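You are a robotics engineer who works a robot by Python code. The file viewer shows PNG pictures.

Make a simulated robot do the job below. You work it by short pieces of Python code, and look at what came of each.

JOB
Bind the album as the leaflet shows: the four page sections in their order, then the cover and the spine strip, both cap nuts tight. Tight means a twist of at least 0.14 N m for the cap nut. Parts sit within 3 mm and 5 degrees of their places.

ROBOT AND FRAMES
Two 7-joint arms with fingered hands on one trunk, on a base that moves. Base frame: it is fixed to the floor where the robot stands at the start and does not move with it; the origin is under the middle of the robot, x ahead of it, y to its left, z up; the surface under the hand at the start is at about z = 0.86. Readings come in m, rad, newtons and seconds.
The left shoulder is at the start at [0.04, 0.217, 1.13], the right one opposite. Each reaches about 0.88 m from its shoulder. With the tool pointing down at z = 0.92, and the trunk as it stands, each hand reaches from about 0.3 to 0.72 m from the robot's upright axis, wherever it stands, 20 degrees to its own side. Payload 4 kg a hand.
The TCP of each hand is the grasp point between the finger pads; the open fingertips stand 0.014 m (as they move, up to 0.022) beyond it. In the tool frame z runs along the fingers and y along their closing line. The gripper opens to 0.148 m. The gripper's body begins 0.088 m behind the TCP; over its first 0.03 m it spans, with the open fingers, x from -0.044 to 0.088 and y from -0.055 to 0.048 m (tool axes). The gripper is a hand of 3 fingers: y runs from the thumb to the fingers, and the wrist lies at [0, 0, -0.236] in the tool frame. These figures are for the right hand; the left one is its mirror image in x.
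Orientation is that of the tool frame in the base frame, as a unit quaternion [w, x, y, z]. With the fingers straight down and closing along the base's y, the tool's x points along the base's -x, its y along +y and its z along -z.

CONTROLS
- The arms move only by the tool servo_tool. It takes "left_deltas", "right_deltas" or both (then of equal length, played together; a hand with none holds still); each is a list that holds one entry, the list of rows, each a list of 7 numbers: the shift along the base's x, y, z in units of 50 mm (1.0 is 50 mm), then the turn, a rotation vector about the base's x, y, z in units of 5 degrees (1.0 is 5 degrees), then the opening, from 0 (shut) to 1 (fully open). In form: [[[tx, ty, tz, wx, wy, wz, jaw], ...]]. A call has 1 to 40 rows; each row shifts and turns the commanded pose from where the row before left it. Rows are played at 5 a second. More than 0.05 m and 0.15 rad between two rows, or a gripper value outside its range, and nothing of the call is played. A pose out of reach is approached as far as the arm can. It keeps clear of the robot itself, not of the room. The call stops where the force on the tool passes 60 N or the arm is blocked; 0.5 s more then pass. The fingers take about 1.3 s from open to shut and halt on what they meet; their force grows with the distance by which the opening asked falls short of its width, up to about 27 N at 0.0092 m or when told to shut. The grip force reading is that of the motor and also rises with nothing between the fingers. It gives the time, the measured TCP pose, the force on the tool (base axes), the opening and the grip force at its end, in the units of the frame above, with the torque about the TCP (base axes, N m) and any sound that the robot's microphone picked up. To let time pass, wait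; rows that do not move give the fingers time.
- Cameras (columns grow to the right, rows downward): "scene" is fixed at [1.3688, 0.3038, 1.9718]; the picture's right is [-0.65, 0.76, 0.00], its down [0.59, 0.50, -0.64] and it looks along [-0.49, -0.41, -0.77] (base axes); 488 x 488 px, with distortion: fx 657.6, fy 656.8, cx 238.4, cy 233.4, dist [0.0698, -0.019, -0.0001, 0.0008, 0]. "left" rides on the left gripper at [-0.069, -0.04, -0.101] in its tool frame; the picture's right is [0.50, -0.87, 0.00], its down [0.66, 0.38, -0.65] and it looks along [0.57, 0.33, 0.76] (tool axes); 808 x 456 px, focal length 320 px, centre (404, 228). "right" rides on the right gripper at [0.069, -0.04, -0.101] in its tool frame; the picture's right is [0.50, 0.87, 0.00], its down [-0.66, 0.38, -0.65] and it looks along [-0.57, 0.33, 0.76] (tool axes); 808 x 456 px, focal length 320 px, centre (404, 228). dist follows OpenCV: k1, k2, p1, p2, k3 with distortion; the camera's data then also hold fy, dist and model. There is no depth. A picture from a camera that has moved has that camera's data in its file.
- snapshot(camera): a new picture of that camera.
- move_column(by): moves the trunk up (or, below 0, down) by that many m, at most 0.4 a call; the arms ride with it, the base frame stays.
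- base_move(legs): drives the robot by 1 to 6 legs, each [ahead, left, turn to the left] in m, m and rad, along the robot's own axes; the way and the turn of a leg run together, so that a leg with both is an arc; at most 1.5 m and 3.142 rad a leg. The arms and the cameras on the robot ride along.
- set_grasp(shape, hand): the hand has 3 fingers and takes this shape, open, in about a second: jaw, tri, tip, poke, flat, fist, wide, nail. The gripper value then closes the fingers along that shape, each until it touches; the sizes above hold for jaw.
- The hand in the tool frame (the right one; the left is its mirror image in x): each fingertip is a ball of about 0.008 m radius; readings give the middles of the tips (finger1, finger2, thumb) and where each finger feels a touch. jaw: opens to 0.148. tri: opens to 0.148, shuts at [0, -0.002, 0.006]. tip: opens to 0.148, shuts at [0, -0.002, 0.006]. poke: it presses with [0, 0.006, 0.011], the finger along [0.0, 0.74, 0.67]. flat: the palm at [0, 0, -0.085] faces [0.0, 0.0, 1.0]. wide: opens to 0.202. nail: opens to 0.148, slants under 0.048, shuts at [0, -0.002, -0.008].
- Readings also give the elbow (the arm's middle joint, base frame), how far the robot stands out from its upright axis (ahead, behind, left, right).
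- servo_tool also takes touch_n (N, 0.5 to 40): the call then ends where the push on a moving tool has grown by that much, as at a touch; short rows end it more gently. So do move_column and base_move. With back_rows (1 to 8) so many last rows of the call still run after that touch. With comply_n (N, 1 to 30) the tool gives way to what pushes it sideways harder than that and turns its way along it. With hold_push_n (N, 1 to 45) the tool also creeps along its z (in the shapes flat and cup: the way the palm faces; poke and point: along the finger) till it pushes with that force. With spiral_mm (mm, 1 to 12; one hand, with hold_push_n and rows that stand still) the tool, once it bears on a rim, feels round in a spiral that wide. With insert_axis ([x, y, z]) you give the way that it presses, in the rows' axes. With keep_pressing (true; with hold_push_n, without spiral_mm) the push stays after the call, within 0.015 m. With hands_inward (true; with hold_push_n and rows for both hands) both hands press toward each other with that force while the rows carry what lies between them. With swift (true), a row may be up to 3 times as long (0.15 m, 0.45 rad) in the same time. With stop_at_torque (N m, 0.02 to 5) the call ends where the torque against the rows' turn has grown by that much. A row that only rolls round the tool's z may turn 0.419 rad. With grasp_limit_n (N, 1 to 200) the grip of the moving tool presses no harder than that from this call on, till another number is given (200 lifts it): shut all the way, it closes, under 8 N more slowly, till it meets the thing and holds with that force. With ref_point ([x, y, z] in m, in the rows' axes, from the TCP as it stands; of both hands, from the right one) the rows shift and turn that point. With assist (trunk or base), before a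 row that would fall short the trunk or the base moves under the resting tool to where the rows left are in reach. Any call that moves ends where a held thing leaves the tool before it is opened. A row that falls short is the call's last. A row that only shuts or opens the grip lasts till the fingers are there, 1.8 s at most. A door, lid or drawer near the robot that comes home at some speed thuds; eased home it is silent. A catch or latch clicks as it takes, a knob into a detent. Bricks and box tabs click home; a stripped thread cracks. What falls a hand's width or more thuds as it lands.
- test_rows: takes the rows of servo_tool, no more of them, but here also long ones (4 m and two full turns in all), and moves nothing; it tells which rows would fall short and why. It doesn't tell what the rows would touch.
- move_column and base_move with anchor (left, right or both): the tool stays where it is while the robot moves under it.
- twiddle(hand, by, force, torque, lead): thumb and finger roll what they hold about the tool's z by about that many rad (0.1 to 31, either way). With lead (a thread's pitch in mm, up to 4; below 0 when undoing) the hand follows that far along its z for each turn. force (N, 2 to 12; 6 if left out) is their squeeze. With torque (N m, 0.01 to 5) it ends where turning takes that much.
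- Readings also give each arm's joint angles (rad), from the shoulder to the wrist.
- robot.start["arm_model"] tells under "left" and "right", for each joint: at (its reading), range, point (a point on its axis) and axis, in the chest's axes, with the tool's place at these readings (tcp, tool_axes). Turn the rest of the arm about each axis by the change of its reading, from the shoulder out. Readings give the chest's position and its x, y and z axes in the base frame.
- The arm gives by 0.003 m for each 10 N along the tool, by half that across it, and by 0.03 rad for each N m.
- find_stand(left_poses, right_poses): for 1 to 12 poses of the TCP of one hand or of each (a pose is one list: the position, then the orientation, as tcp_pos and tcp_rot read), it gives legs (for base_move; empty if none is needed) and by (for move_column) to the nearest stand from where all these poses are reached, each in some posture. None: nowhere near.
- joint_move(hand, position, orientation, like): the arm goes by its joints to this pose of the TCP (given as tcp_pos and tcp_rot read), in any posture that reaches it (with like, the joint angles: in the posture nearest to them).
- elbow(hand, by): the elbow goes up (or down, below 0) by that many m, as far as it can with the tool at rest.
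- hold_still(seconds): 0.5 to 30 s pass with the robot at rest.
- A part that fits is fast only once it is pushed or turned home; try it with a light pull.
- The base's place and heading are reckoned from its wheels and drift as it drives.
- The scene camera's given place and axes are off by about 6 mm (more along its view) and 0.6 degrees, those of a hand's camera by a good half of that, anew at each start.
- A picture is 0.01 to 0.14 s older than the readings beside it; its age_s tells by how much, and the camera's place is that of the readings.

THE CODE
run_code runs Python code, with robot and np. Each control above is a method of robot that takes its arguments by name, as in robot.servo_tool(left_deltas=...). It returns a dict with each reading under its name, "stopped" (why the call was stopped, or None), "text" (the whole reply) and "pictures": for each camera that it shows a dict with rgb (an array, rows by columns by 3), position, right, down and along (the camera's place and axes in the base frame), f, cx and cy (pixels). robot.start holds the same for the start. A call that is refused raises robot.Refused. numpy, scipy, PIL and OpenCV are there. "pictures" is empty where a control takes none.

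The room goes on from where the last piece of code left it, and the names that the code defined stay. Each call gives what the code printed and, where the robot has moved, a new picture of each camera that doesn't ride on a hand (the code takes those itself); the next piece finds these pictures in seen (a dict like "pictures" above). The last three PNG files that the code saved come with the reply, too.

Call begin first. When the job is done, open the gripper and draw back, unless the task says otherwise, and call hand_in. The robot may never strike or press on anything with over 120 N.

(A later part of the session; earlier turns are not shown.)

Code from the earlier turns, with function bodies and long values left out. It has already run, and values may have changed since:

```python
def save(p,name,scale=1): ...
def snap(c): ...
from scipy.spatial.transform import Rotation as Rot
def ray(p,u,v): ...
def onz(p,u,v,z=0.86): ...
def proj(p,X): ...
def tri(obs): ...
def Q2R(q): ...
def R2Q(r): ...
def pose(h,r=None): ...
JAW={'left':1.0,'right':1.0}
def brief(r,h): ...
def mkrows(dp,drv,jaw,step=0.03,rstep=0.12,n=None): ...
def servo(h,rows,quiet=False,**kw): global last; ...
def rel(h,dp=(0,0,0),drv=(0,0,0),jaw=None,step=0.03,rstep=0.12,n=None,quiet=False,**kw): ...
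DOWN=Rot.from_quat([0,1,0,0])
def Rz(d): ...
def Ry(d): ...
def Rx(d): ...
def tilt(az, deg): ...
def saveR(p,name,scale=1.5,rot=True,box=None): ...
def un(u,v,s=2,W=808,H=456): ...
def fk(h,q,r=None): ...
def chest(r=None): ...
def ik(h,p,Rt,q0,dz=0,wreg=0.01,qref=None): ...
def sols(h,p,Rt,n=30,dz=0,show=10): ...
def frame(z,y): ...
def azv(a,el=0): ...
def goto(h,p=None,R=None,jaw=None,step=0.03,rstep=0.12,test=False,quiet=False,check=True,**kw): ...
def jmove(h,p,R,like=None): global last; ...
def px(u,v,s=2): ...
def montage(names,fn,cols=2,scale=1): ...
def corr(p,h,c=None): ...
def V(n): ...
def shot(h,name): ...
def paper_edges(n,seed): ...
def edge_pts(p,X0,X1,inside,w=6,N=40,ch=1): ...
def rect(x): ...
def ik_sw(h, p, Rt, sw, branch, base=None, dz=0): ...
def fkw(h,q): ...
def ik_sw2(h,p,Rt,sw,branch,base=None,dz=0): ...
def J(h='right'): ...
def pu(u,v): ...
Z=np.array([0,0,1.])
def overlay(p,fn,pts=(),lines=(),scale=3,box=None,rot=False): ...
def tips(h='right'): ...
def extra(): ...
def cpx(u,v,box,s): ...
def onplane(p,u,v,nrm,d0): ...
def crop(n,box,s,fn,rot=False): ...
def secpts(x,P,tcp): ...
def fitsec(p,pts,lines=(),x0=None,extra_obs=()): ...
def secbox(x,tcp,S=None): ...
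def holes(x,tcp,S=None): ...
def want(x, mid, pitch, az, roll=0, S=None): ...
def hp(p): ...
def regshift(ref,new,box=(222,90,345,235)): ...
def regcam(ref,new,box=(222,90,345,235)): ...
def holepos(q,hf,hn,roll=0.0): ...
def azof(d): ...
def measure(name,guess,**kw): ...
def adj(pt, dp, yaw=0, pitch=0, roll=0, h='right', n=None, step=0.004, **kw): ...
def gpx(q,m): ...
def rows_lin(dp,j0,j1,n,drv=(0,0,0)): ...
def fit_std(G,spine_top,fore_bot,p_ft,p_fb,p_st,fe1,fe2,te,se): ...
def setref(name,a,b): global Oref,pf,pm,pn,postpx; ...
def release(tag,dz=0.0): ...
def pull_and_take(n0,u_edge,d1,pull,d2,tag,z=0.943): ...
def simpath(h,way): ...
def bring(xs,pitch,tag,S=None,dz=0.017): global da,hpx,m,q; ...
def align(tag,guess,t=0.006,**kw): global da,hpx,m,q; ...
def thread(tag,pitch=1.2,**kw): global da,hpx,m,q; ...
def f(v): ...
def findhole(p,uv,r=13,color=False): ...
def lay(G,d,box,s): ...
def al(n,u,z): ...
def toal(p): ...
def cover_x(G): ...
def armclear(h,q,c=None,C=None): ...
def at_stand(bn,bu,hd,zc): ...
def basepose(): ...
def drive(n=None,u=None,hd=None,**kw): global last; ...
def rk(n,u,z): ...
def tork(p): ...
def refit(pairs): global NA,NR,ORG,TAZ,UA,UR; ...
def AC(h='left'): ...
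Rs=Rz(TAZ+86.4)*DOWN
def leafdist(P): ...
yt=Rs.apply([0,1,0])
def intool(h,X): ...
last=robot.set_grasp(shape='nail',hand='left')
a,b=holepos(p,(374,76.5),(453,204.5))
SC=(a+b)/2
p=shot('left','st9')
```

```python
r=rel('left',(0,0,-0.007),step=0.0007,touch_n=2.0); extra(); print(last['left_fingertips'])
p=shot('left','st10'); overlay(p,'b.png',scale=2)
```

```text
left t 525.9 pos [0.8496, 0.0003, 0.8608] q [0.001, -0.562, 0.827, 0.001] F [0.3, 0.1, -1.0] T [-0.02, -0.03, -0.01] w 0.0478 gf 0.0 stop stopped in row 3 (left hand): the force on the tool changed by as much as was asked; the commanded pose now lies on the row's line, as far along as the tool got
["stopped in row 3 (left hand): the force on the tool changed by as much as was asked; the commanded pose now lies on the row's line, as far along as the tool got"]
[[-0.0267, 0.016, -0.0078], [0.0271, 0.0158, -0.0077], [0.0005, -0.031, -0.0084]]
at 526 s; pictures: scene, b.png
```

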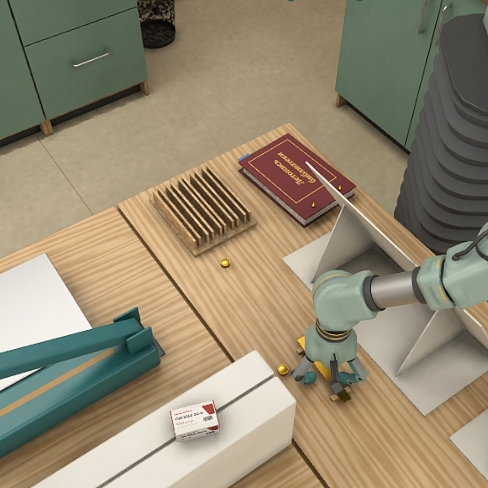

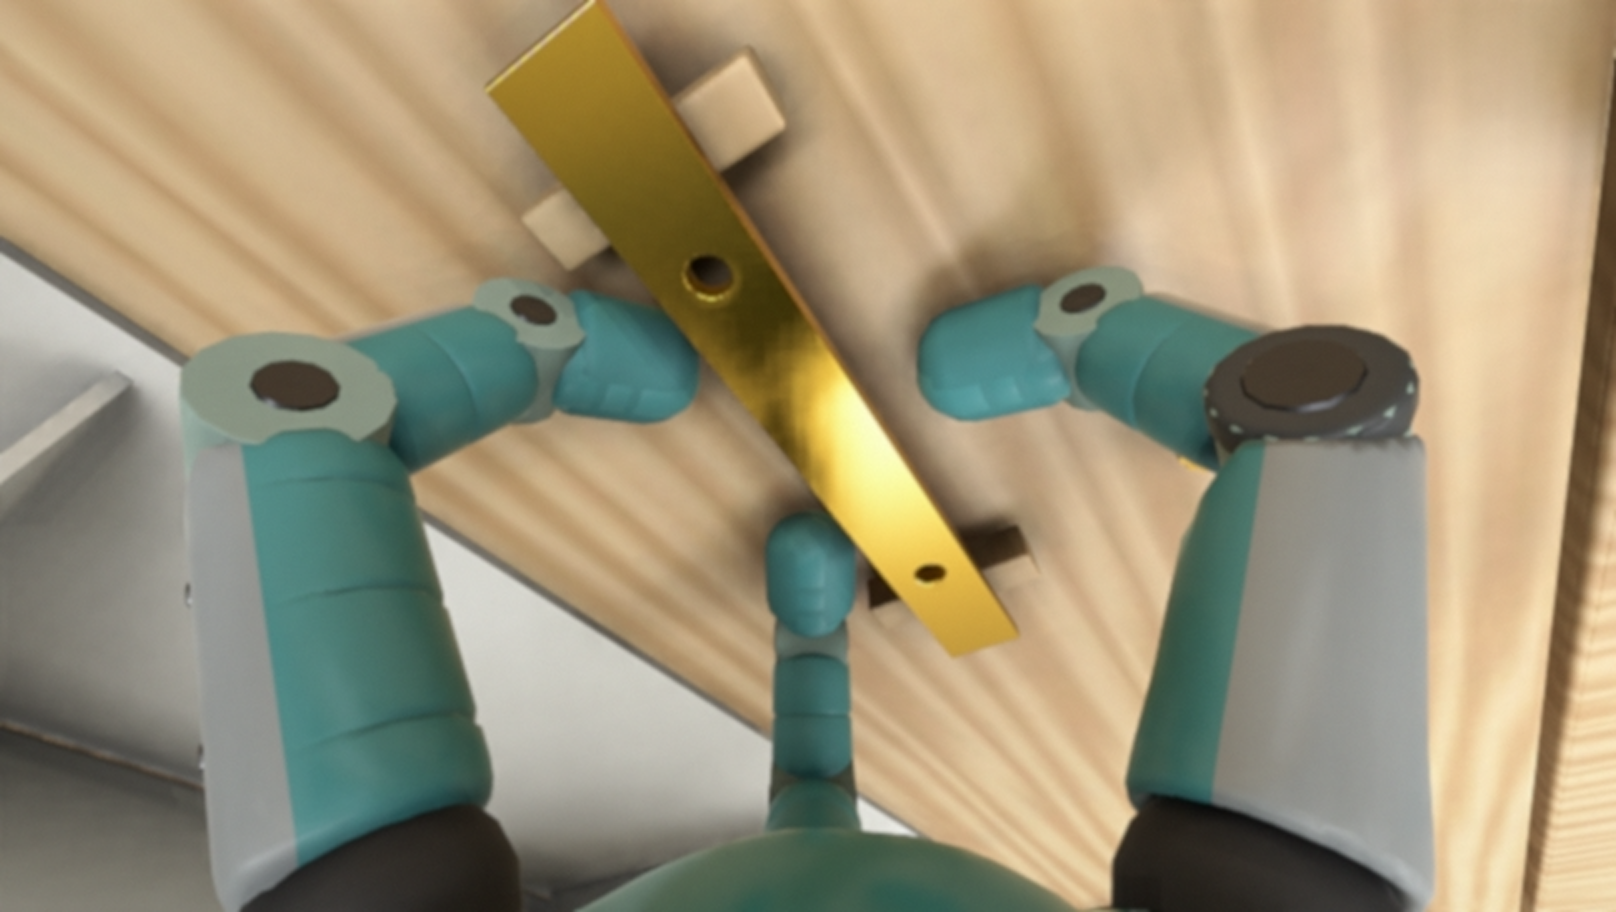

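```python
rel('left',(0,0,0.005),n=2); rel('left',n=2)
r=servo('left',rows_lin((0,0,0),JAW['left'],0.0,10)+[[0,0,0,0,0,0,0.0]]*2,grasp_limit_n=6); extra()
print(last['left_fingertips'])
p=shot('left','st11'); overlay(p,'b.png',scale=2)
```

```text
left t 526.7 pos [0.852, 0.0014, 0.8646] q [0.001, -0.562, 0.827, 0.0] F [-0.7, 0.6, -0.5] T [-0.03, -0.02, -0.04] w 0.0478 gf 0.1 stop None
left t 527.1 pos [0.8522, 0.0014, 0.8647] q [0.001, -0.562, 0.827, 0.0] F [0.1, -0.4, 0.7] T [0.0, 0.02, 0.03] w 0.0478 gf 0.1 stop None
left t 531.1 pos [0.8521, 0.0013, 0.865] q [0.001, -0.562, 0.827, 0.0] F [0.6, 0.1, 0.7] T [0.0, -0.01, 0.0] w 0.0237 gf 5.9 stop None
['left_mean force: [0.01, 0.04, 0.25]', 'left_touch: [[-0.0139, 0.0033, -0.0092], [0.0142, 0.0029, -0.0094], [0.0, -0.0152, -0.0097]]', 'right_mean force: [0.06, 0.01, 0.07]']
[[-0.0143, 0.0084, -0.0094], [0.014, 0.0093, -0.0109], [-0.0002, -0.0214, -0.0092]]
at 531 s; pictures: scene, b.png
```

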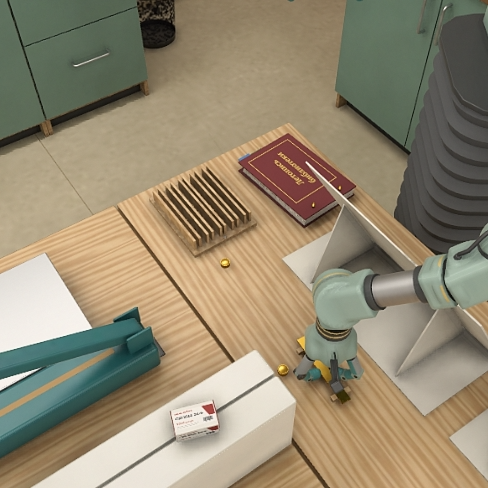

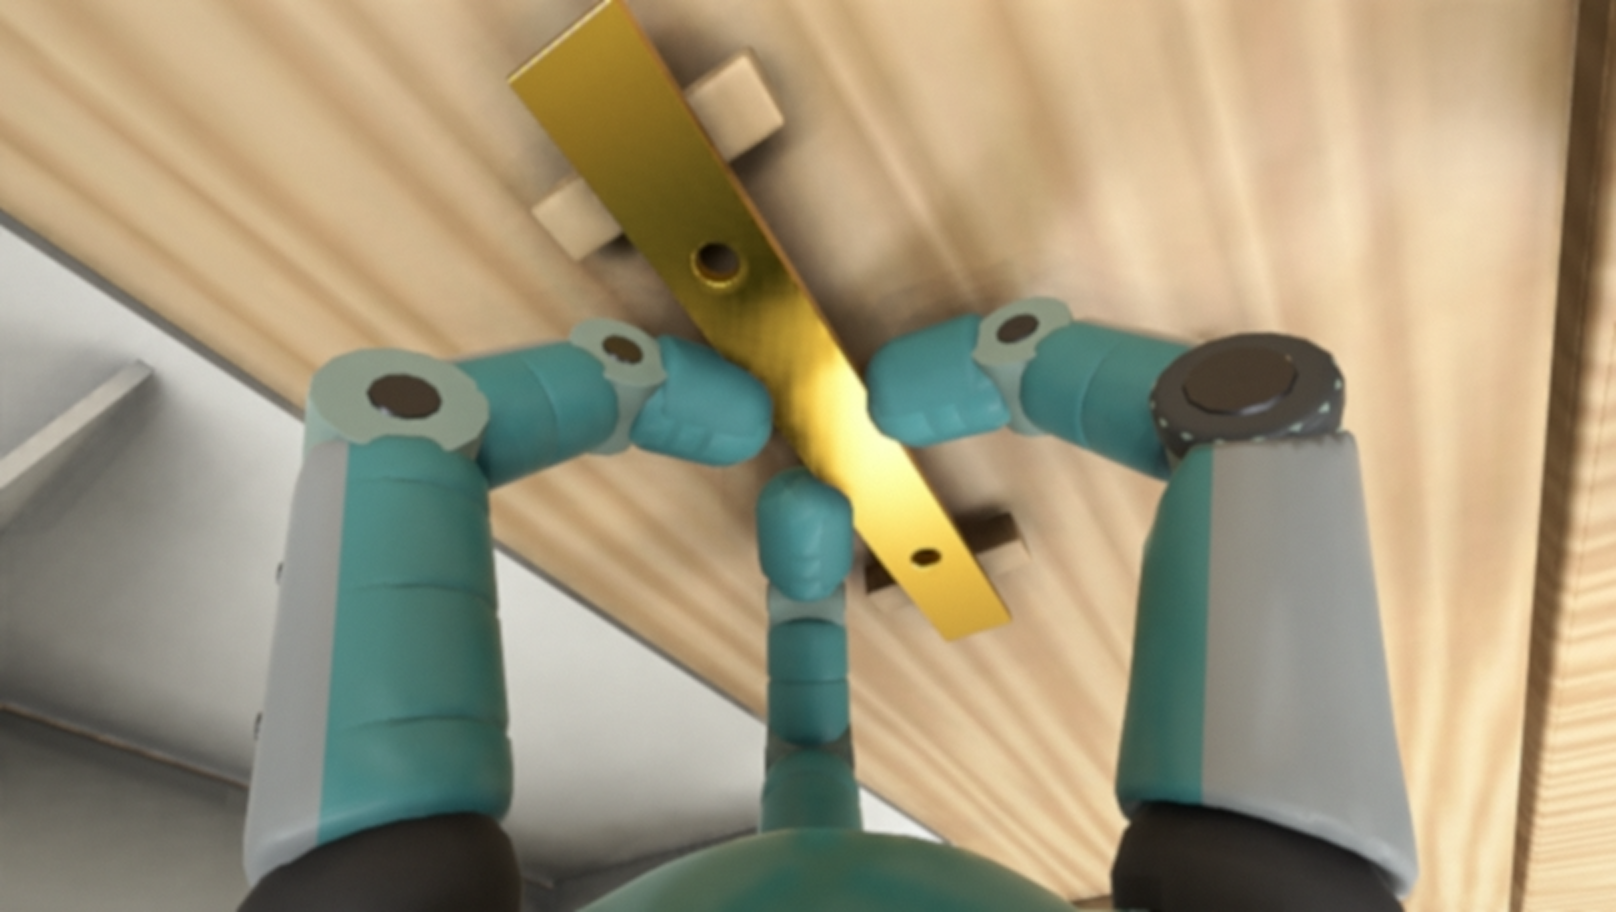

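```python
rel('left',(0,0,0.016),step=0.004); extra()
p=shot('left','st12')
last=robot.hold_still(seconds=4); extra(); print(last['left_fingertips'],last['left_width'])
p=shot('left','st13'); overlay(p,'b.png',scale=2)
for n_ in ('st11','st12','st13'):
    q=V(n_); print(findhole(q,px(719,265),r=18,color=True),findhole(q,px(926,557),r=11,color=True))
```

```text
left t 532.5 pos [0.8506, 0.0024, 0.882] q [0.001, -0.562, 0.827, 0.0] F [-0.3, -0.4, -0.5] T [-0.01, 0.06, 0.0] w 0.0231 gf 6.4 stop None
['left_touch: [[-0.0126, 0.0026, -0.0076], [0.0131, 0.003, -0.0065], [0.0004, -0.0144, -0.0074]]']
['left_mean force: [-0.15, -0.02, -0.9]', 'left_touch: [[-0.0132, 0.0035, -0.0072], [0.013, 0.0027, -0.007], [-0.0003, -0.0151, -0.0079]]', 'right_mean force: [-0.04, -0.02, 0.05]']
[[-0.0129, 0.0088, -0.01], [0.0147, 0.0097, -0.0099], [-0.0002, -0.0214, -0.0092]] 0.0231
((np.float64(358.09390737957415), np.float64(135.28724208725646)), np.float64(29.010551793020053)) ((np.float64(462.48457350076677), np.float64(277.180826329134)), np.float64(17.25017656167767))
((np.float64(357.13622733339236), np.float64(131.08756418729314)), np.float64(23.49173078696136)) ((np.float64(462.3524710314874), np.float64(275.9627549375572)), np.float64(17.3842525064776))
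((np.float64(357.17090151541623), np.float64(131.17868421842024)), np.float64(23.793305619987667)) ((np.float64(462.4309499716495), np.float64(276.1748736393105)), np.float64(17.44296115600814))
at 536 s; pictures: scene, b.png
```

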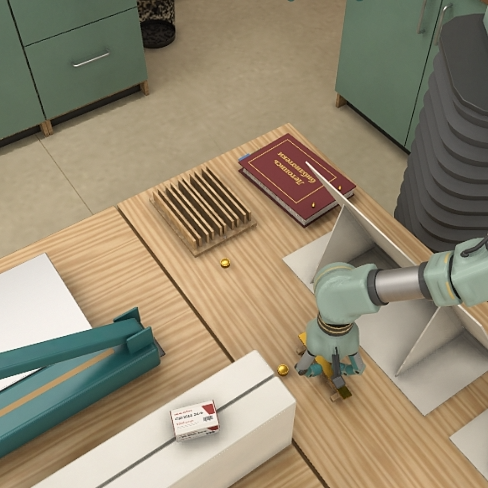

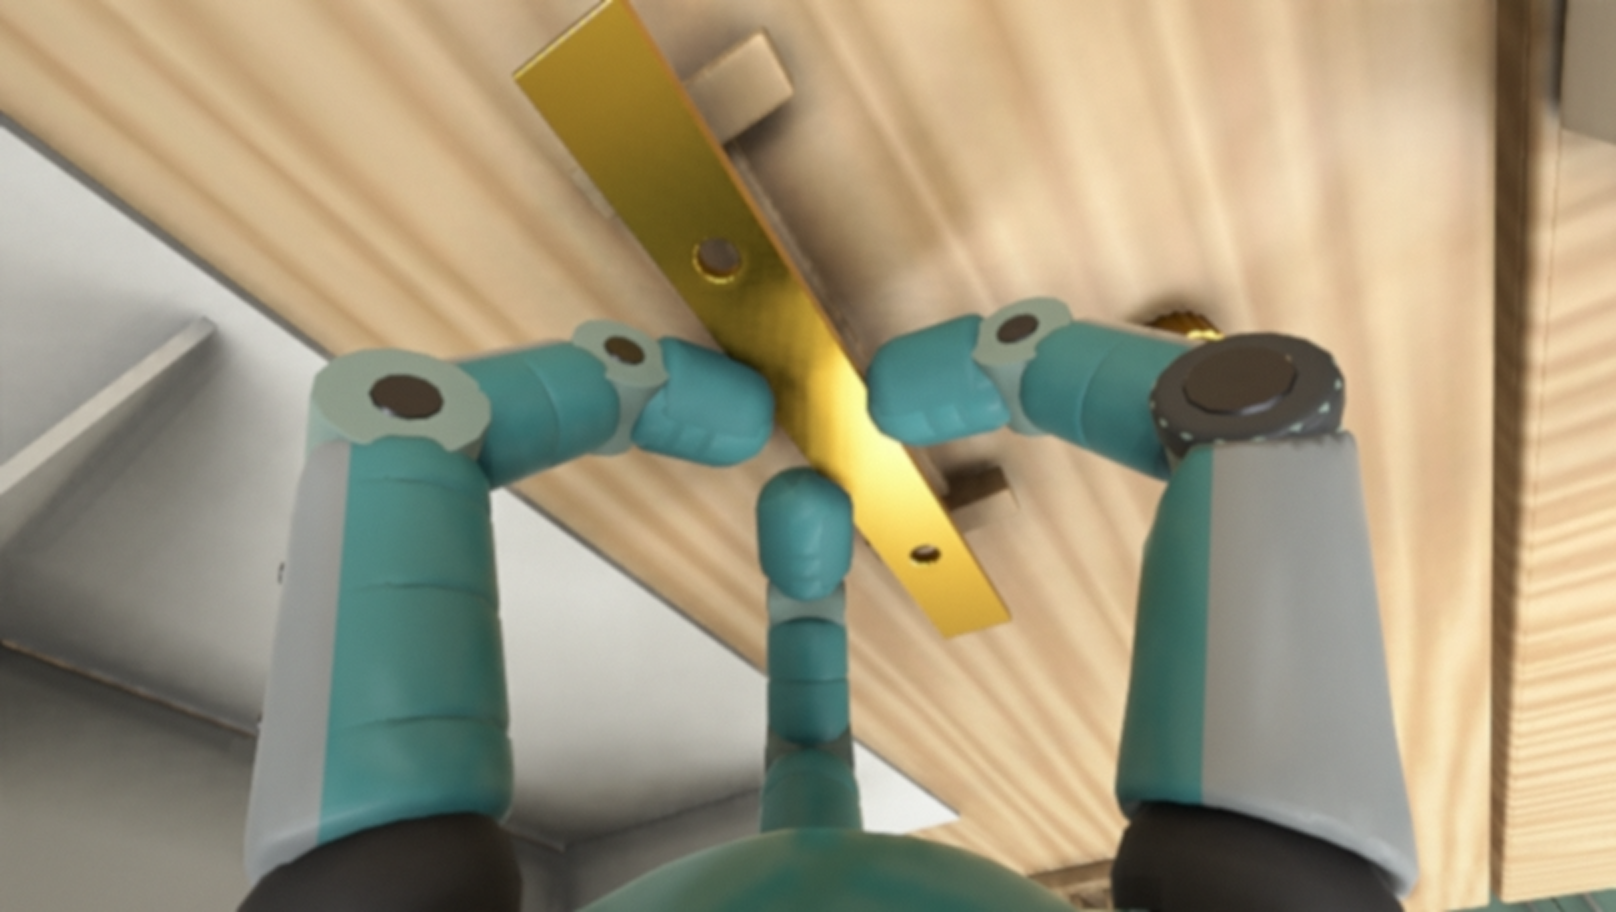

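```python
r=rel('left',(0,0,-0.0165),step=0.004); extra()
r=servo('left',rows_lin((0,0,0),0.15,0.27,4)+[[0,0,0,0,0,0,0.27]]*2)
pz=pose('left')[0][2]
rel('left',(0,0,0.8628-pz),n=2); rel('left',n=2)
r=servo('left',rows_lin((0,0,0),JAW['left'],0.0,10)+[[0,0,0,0,0,0,0.0]]*2,grasp_limit_n=7); extra()
print(last['left_fingertips'])
rel('left',(0,0,0.016),step=0.004); last=robot.hold_still(seconds=1); extra(); print(last['left_fingertips'])
p=shot('left','st14'); overlay(p,'b.png',scale=2)
```

```text
left t 537.7 pos [0.85, 0.0021, 0.8665] q [0.001, -0.562, 0.827, 0.0] F [-0.9, 0.3, 1.5] T [0.0, 0.04, 0.04] w 0.0232 gf 5.9 stop None
['left_touch: [[-0.0128, 0.0021, -0.008], [0.0137, 0.0027, -0.0078], [0.0004, -0.0154, -0.0079]]']
left t 539.7 pos [0.8513, 0.0026, 0.8641] q [0.001, -0.562, 0.827, 0.0] F [-0.1, -0.7, -0.2] T [-0.01, 0.01, 0.02] w 0.0389 gf 0.2 stop None
left t 540.4 pos [0.8503, 0.0018, 0.8636] q [0.001, -0.562, 0.827, 0.0] F [0.6, -0.4, 0.2] T [0.02, 0.01, -0.01] w 0.0389 gf 0.0 stop None
left t 540.8 pos [0.8503, 0.0017, 0.8635] q [0.001, -0.562, 0.827, 0.0] F [0.2, -0.8, -0.4] T [-0.03, 0.0, 0.01] w 0.0389 gf 0.1 stop None
left t 543.8 pos [0.8504, 0.0016, 0.8638] q [0.001, -0.562, 0.827, 0.0] F [-0.1, -0.1, 1.3] T [-0.03, -0.01, 0.02] w 0.0239 gf 6.9 stop None
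['left_mean force: [0.19, -0.02, 0.43]', 'left_touch: [[-0.0143, 0.0027, -0.0099], [0.0132, 0.003, -0.0102], [0.0003, -0.0151, -0.0083]]', 'right_mean force: [-0.03, -0.02, -0.07]']
[[-0.0139, 0.0093, -0.011], [0.0119, 0.0085, -0.0112], [0.0001, -0.02, -0.0088]]
left t 545.1 pos [0.85, 0.0031, 0.8784] q [0.001, -0.562, 0.827, 0.0] F [0.6, 0.2, -0.8] T [0.02, -0.01, -0.02] w 0.0234 gf 7.4 stop None
['left_mean force: [0.02, 0.12, -0.67]', 'left_touch: [[-0.0136, 0.0031, -0.0089], [0.0125, 0.0034, -0.0068], [-0.0004, -0.0153, -0.0071]]', 'right_mean force: [-0.18, 0.13, -0.03]']
[[-0.013, 0.009, -0.0111], [0.0119, 0.0085, -0.0112], [0.0, -0.0205, -0.0077]]
at 546 s; pictures: scene, b.png
```

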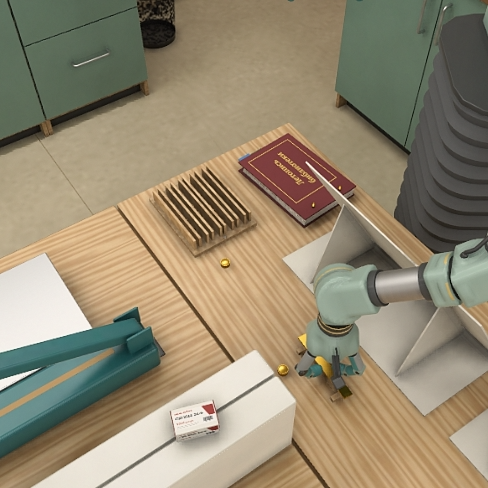

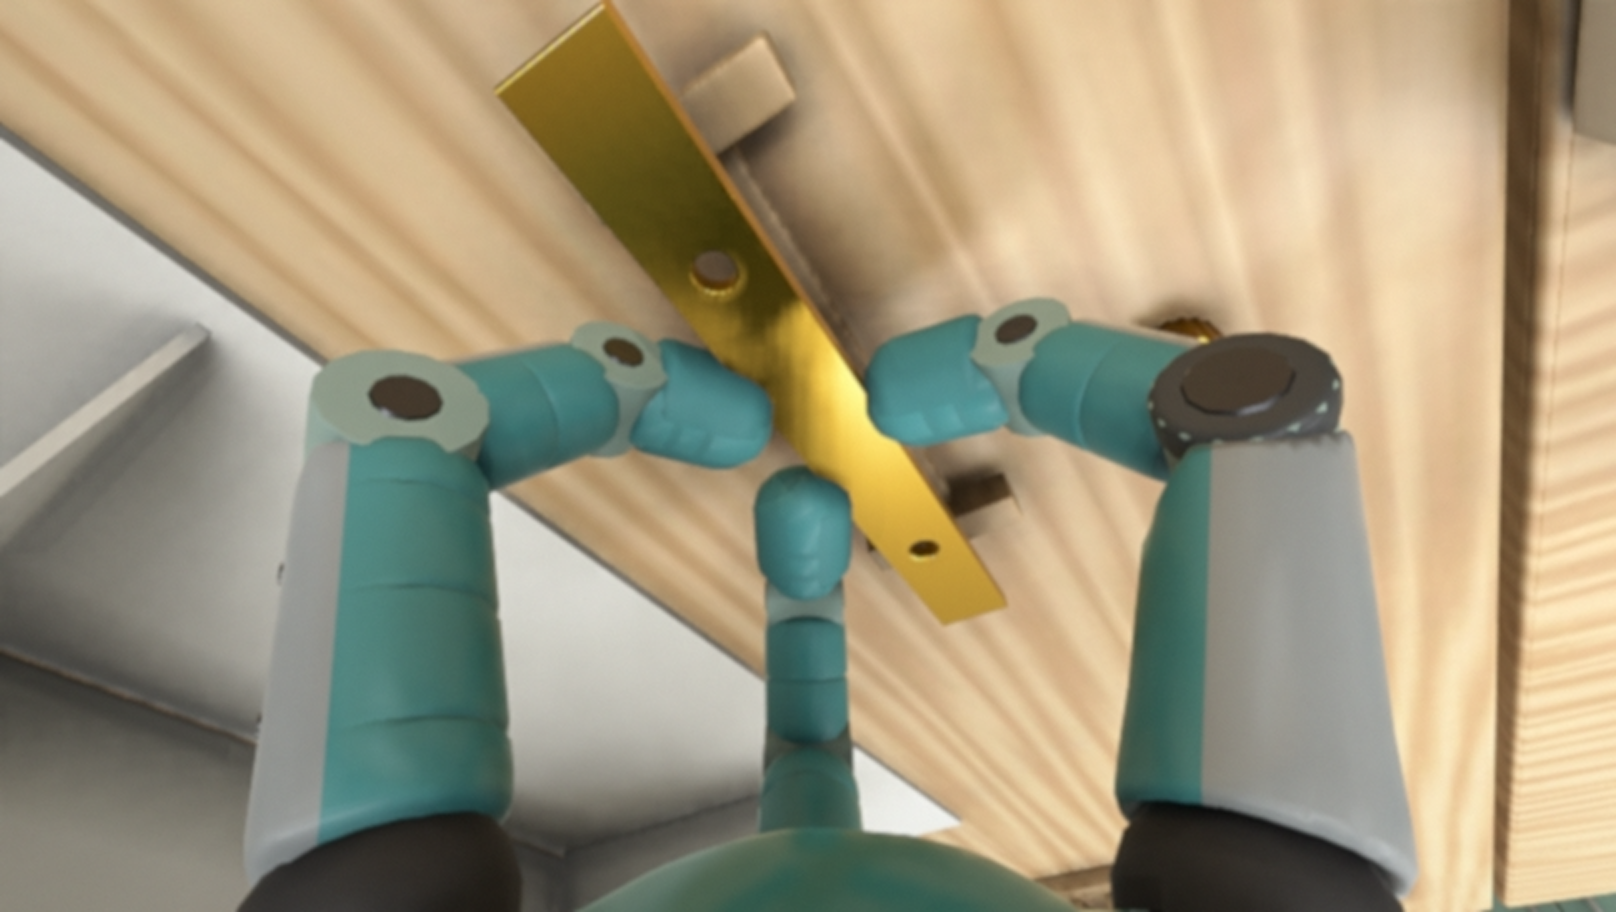

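```python
r=rel('left',(0,0,-0.014),step=0.002); extra()
r=servo('left',rows_lin((0,0,0),0.15,0.27,4)+[[0,0,0,0,0,0,0.27]]*2)
pz=pose('left')[0][2]
rel('left',(0,0,0.8612-pz),n=2); rel('left',n=2)
r=servo('left',rows_lin((0,0,0),JAW['left'],0.0,10)+[[0,0,0,0,0,0,0.0]]*2,grasp_limit_n=7); extra(); print(last['left_fingertips'])
rel('left',n=4,grasp_limit_n=11); extra(); print(last['left_fingertips'])
rel('left',n=4,grasp_limit_n=8); extra(); print(last['left_fingertips'])
rel('left',(0,0,0.016),step=0.004); last=robot.hold_still(seconds=1); extra(); print(last['left_fingertips'])
p=shot('left','st15'); overlay(p,'b.png',scale=2)
```

```text
left t 547.7 pos [0.8506, 0.0026, 0.8663] q [0.001, -0.562, 0.827, 0.0] F [-0.4, 1.1, 0.5] T [0.03, 0.05, 0.02] w 0.023 gf 7.0 stop None
['left_touch: [[-0.0132, 0.0033, -0.0084], [0.0117, 0.0037, -0.0076], [0.0001, -0.0152, -0.008]]']
left t 549.8 pos [0.8508, 0.0031, 0.8658] q [0.001, -0.562, 0.827, 0.0] F [-0.5, -0.1, 0.2] T [0.01, 0.03, 0.01] w 0.0376 gf 0.1 stop None
left t 550.6 pos [0.8516, 0.0036, 0.8614] q [0.001, -0.562, 0.827, 0.0] F [-0.2, -0.5, 0.5] T [0.02, 0.02, -0.02] w 0.0376 gf 0.1 stop None
left t 551.1 pos [0.8518, 0.0036, 0.8611] q [0.001, -0.562, 0.827, 0.0] F [-0.5, -0.3, -1.5] T [0.0, 0.01, 0.0] w 0.0376 gf 0.1 stop None
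left t 554.1 pos [0.8519, 0.0034, 0.8614] q [0.001, -0.562, 0.827, 0.0] F [0.6, -0.6, -0.1] T [-0.02, -0.02, 0.0] w 0.0221 gf 7.4 stop None
['left_mean force: [0.25, -0.04, 0.46]', 'left_touch: [[-0.0121, 0.0032, -0.0106], [0.0122, 0.0028, -0.0095], [-0.0006, -0.0147, -0.0096]]', 'right_mean force: [0.01, -0.12, 0.12]']
[[-0.0118, 0.0089, -0.0097], [0.0125, 0.0088, -0.0102], [0.0005, -0.0208, -0.0093]]
left t 555.0 pos [0.8518, 0.0034, 0.8616] q [0.001, -0.562, 0.827, 0.0] F [0.7, -0.2, 1.3] T [-0.02, -0.02, -0.01] w 0.0192 gf 11.1 stop None
['left_mean force: [0.5, -0.03, 1.25]', 'left_touch: [[-0.0091, 0.002, -0.0104], [0.0098, 0.0017, -0.011], [0.0003, -0.015, -0.0088]]', 'right_mean force: [0.08, 0.02, 0.15]']
[[-0.009, 0.0086, -0.012], [0.009, 0.0077, -0.0111], [0.0002, -0.0211, -0.0078]]
left t 555.9 pos [0.8518, 0.0034, 0.8618] q [0.002, -0.562, 0.827, -0.001] F [-0.7, 0.6, 2.2] T [-0.01, -0.05, 0.0] w 0.0189 gf 8.7 stop None
['left_mean force: [0.09, 0.02, 1.38]', 'left_touch: [[-0.0084, 0.0028, -0.0106], [0.0091, 0.0028, -0.0102], [-0.0003, -0.0155, -0.0078]]', 'right_mean force: [0.21, -0.07, 0.03]']
[[-0.0085, 0.0089, -0.0113], [0.0091, 0.0096, -0.0104], [0.0002, -0.0211, -0.0078]]
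left t 557.2 pos [0.8505, 0.0022, 0.8774] q [0.001, -0.562, 0.827, 0.0] F [-0.7, 0.2, -0.7] T [-0.03, -0.02, 0.02] w 0.0183 gf 8.5 stop None
['left_mean force: [-0.07, 0.3, -0.77]', 'left_touch: [[-0.0096, 0.0026, -0.0095], [0.0095, 0.0026, -0.0094], [0.0, -0.015, -0.0075]]', 'right_mean force: [-0.25, 0.1, 0.12]']
[[-0.0085, 0.0089, -0.0113], [0.0091, 0.0096, -0.0104], [0.0004, -0.0212, -0.007]]
at 558 s; pictures: scene, b.png
```

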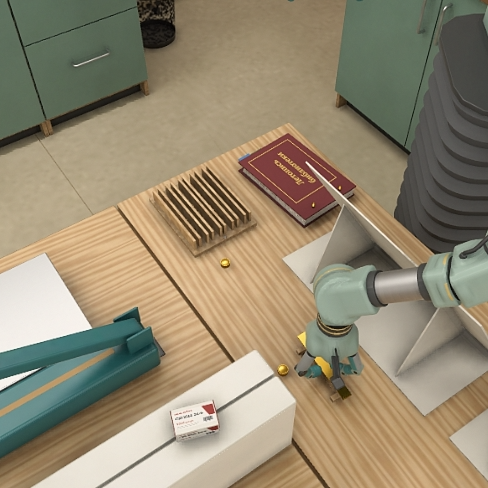

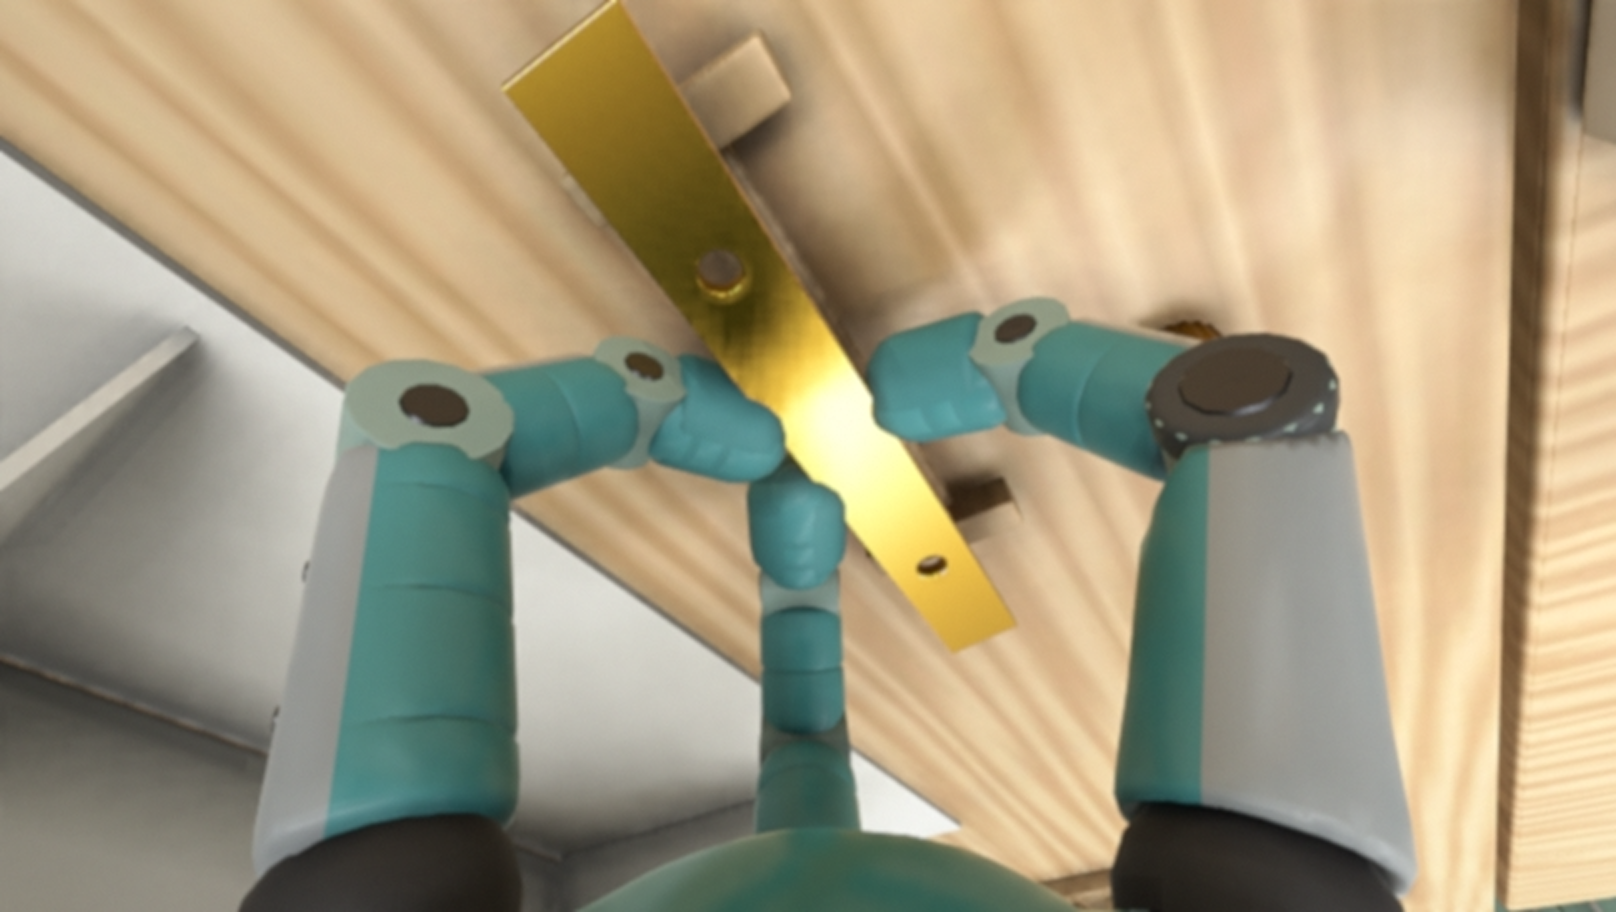

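```python
q=V('st9')
a,b=holepos(q,px(712,268),px(931,568)); zt=a[2]; print(tork(a),tork(b))
ex=(b-a)/0.08; ey=np.cross(Z,ex); c0=(a+b)/2
for uv in [(492,80),(955,652),(1019,629)]:
    X=onz(q,*px(*uv),zt)-c0; print(np.round([X@ex,X@ey],4))
def fitstrip(q,obs):
    from scipy.optimize import least_squares
    P=np.array([o[0] for o in obs]); U=np.array([o[1] for o in obs]); tp,Rr=q['tcpL']
    def W(x,P): return tp+Rr.apply(x[:3]+Rot.from_rotvec(x[3:]).apply(P))
    f=lambda x:(np.array([proj(q,X)[0] for X in W(x,P)])-U).ravel()
    s=least_squares(f,np.r_[0,-0.006,-0.01,0,0,0]); print('res',np.round(s.fun,1)); return s.x
q=V('st15')
HL=0.075;HW=0.009
xs=fitstrip(q,[((-0.04,0,0),px(721,274)),((0.04,0,0),px(931,565)),((-HL,HW,0),px(504,91)),((HL,HW,0),px(956,652)),((HL,-HW,0),px(1017,627))])
print(np.round(xs[:3],4),np.degrees(xs[3:]))
def simclear(h,way,q=None,p0=None,R0_=None,k=6):
    if q is None: q=np.array(last[h+'_joint angles']); p0,R0_=pose(h)
    for p,Rr in way:
        drv=(Rr*R0_.inv()).as_rotvec()
        for t in np.linspace(0,1,k+1)[1:]:
            q,e,el,mg=ik(h,p0+(np.array(p)-p0)*t,Rot.from_rotvec(drv*t)*R0_,q,wreg=0.02)
            if t in (0.5,1): print(np.round(q,2),'err %.3f'%e,'elbow',tork(el),'clear',armclear(h,q))
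        p0,R0_=np.array(p),Rr
    return q
RA=Rz(TAZ+5.1)*DOWN
simclear('left',[(rk(0.80,0.24,0.96),Rs),(rk(0.79,-0.10,0.97),Rs),(rk(0.76,-0.12,0.97),RA),(rk(0.543,-0.10,0.96),RA),(rk(0.543,-0.05,0.89),RA)])
```

```text
[0.8015 0.3009 0.8737] [0.7966 0.221  0.8737]
[-0.0732 -0.0086]
[ 0.0735 -0.008 ]
[0.0722 0.009 ]
res [ 0.1  0.4 -0.3 -0.8 -0.  -0.1 -1.   0.6  1.1 -0.2]
[ 0.0017 -0.0047 -0.0071] [-5.571   0.8005 -0.3483]
[ 1.58  1.2  -2.09  1.51 -1.88  1.25  0.51] err 0.000 elbow [0.6245 0.425  1.2882] clear [0.169 0.101 0.126]
[ 1.69  1.21 -2.09  1.55 -1.91  1.37  0.48] err 0.000 elbow [0.6235 0.4273 1.3044] clear [0.185 0.128 0.13 ]
[ 1.63  0.83 -2.01  1.43 -1.87  1.4   0.72] err 0.000 elbow [0.6686 0.2971 1.3032] clear [0.178 0.137 0.125]
[ 1.56  0.37 -1.95  0.94 -1.78  1.49  0.65] err 0.000 elbow [0.6539 0.1307 1.2856] clear [0.161 0.13  0.156]
[ 1.57  0.36 -1.98  0.99 -1.76  1.46  0.01] err 0.000 elbow [0.6527 0.1265 1.2905] clear [0.166 0.129 0.152]
[ 1.59  0.34 -2.01  1.04 -1.74  1.44 -0.64] err 0.000 elbow [0.651  0.1211 1.2953] clear [0.171 0.128 0.15 ]
[ 1.63  0.42 -2.    1.55 -1.9   1.38 -0.16] err 0.000 elbow [0.6593 0.1477 1.3081] clear [0.183 0.114 0.11 ]
[ 1.61  0.38 -1.99  1.89 -2.06  1.4   0.26] err 0.000 elbow [0.6547 0.1321 1.3037] clear [0.179 0.141 0.104]
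[ 1.55  0.42 -2.03  1.93 -2.15  1.35  0.3 ] err 0.000 elbow [0.6591 0.1488 1.281 ] clear [0.156 0.116 0.076]
[ 1.49  0.46 -2.08  1.95 -2.23  1.3   0.34] err 0.000 elbow [0.6611 0.1658 1.2579] clear [0.133 0.095 0.05 ]
at 558 s; pictures: none, as the robot has not moved
```

```python
goto('left',rk(0.80,0.24,0.955),Rs,step=0.01); extra()
goto('left',rk(0.79,0.05,0.965),Rs,step=0.015); AC(); extra()
goto('left',rk(0.785,-0.10,0.965),Rs,step=0.015); AC(); extra()
goto('left',rk(0.755,-0.12,0.965),RA,step=0.015,rstep=0.07); AC(); extra()
p=shot('left','st16'); overlay(p,'b.png',scale=2)
```

```text
left t 560.6 pos [0.8496, -0.0193, 0.954] q [0.001, -0.562, 0.827, 0.0] F [-1.0, -0.3, 0.0] T [0.02, 0.02, -0.01] w 0.0183 gf 7.9 stop None
['left_touch: [[-0.0101, 0.0032, -0.0092], [0.009, 0.0031, -0.0097], [-0.0001, -0.0147, -0.0079]]']
left t 563.8 pos [0.7841, -0.1989, 0.9655] q [0.002, -0.562, 0.827, 0.0] F [-0.2, 0.3, -0.7] T [-0.02, 0.03, -0.01] w 0.0183 gf 8.0 stop None
clear [0.174 0.135 0.119] tcp [0.7922 0.0487 0.9655] [1.611, 0.803, -1.972, 1.424, -1.897, 1.429, 0.742] elbow [0.6673 0.2873 1.3011]
['left_touch: [[-0.0089, 0.0028, -0.0103], [0.0092, 0.0027, -0.0099], [0.0004, -0.0155, -0.0087]]']
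left t 566.7 pos [0.729, -0.3369, 0.9645] q [-0.003, -0.562, 0.827, 0.001] F [-0.1, -0.2, -1.6] T [0.0, 0.0, -0.03] w 0.0182 gf 8.0 stop None
clear [0.161 0.127 0.147] tcp [ 0.7825 -0.0996  0.9645] [1.538, 0.405, -1.918, 1.005, -1.822, 1.478, 0.698] elbow [0.6535 0.1414 1.2848]
['left_touch: [[-0.0092, 0.0031, -0.0101], [0.0087, 0.0032, -0.0099], [-0.0003, -0.0149, -0.0088]]']
left t 571.5 pos [0.6968, -0.3469, 0.9634] q [0.001, 0.112, 0.994, 0.002] F [0.2, -0.5, -1.1] T [0.02, -0.02, 0.01] w 0.0182 gf 8.2 stop None
clear [0.171 0.123 0.143] tcp [ 0.7549 -0.119   0.9634] [1.573, 0.368, -1.986, 1.087, -1.78, 1.426, -0.593] elbow [0.6507 0.1287 1.2973]
['left_touch: [[-0.0091, 0.0039, -0.0102], [0.0091, 0.0034, -0.0098], [-0.0006, -0.0151, -0.0079]]']
at 571 s; pictures: scene, b.png
```

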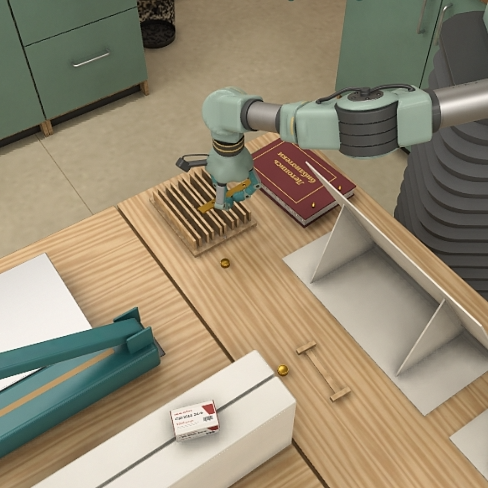

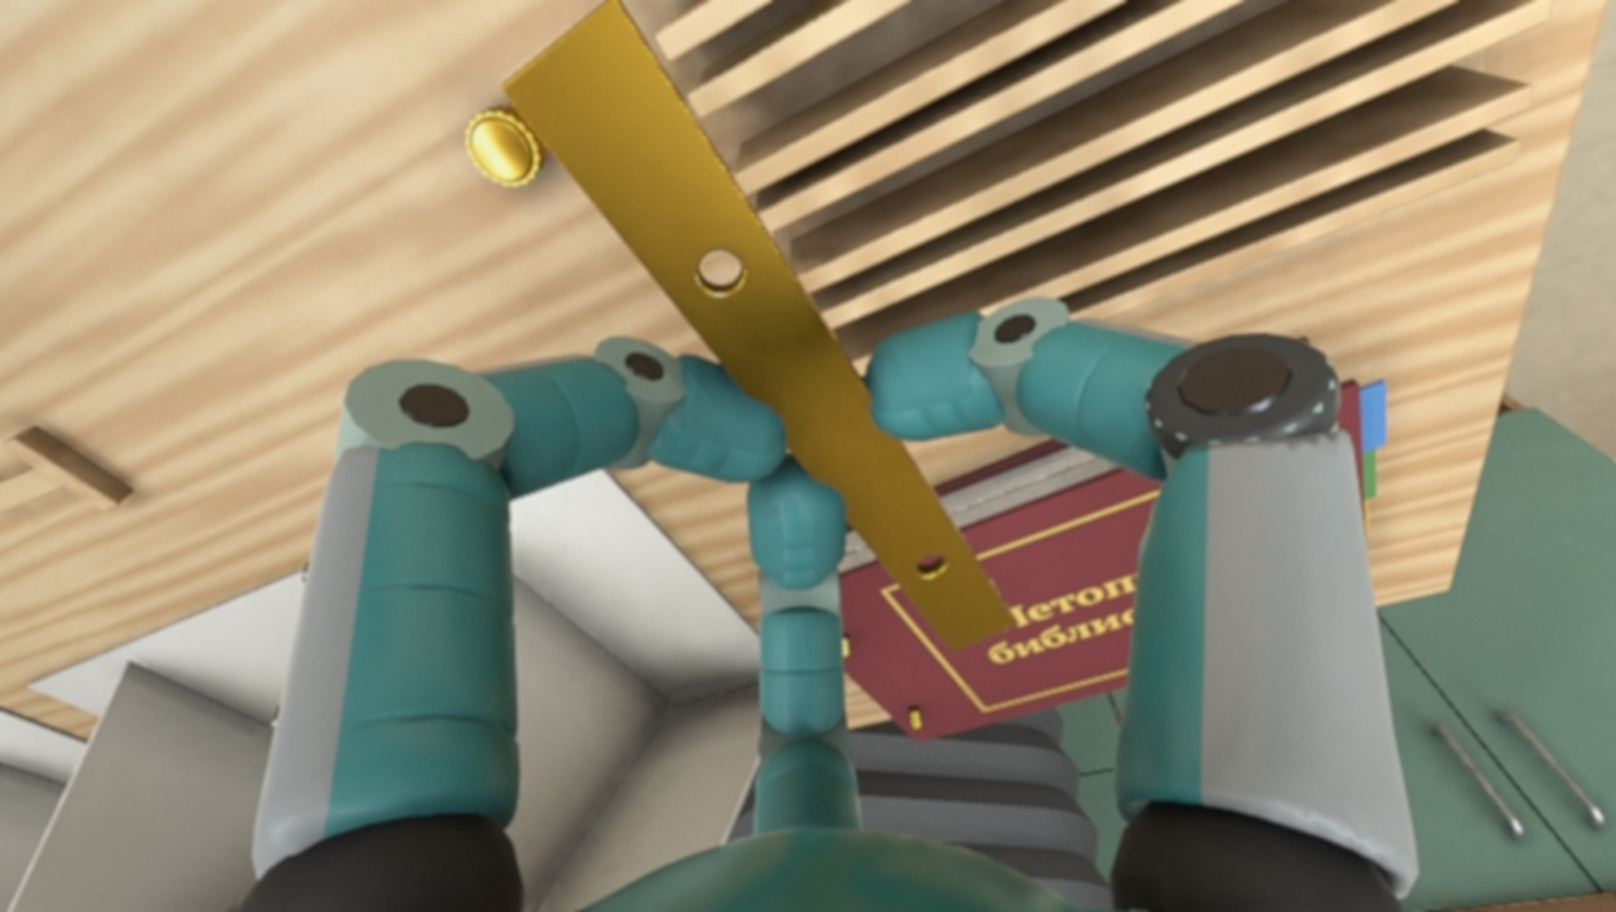

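```python
goto('left',rk(0.545,-0.105,0.955),RA,step=0.015); AC(); extra()
p=shot('left','st17'); overlay(p,'a.png',scale=2)
goto('left',rk(0.545,-0.085,0.915),RA,step=0.008); AC(); extra()
p=shot('left','st18'); overlay(p,'b.png',scale=2)
```

```text
left t 575.3 pos [0.503, -0.2694, 0.9559] q [0.001, 0.111, 0.994, 0.0] F [0.2, 0.1, -0.5] T [0.01, 0.01, -0.01] w 0.0182 gf 7.8 stop None
clear [0.178 0.139 0.104] tcp [ 0.5467 -0.1053  0.9559] [1.592, 0.38, -1.983, 1.876, -2.082, 1.398, 0.251] elbow [0.6521 0.1318 1.302 ]
['left_touch: [[-0.009, 0.0035, -0.0102], [0.0093, 0.0034, -0.0096], [-0.0002, -0.0147, -0.0078]]']
left t 577.0 pos [0.51, -0.2478, 0.9143] q [-0.002, 0.115, 0.993, -0.002] F [-0.1, -0.4, -1.2] T [0.0, -0.01, 0.02] w 0.0182 gf 8.5 stop None
clear [0.149 0.111 0.079] tcp [ 0.5466 -0.0826  0.9143] [1.513, 0.419, -2.025, 1.897, -2.171, 1.339, 0.29] elbow [0.6561 0.1456 1.2753]
['left_touch: [[-0.009, 0.0032, -0.0097], [0.0099, 0.0032, -0.0101], [-0.0006, -0.0144, -0.0077]]']
at 577 s; pictures: scene, a.png, b.png
```

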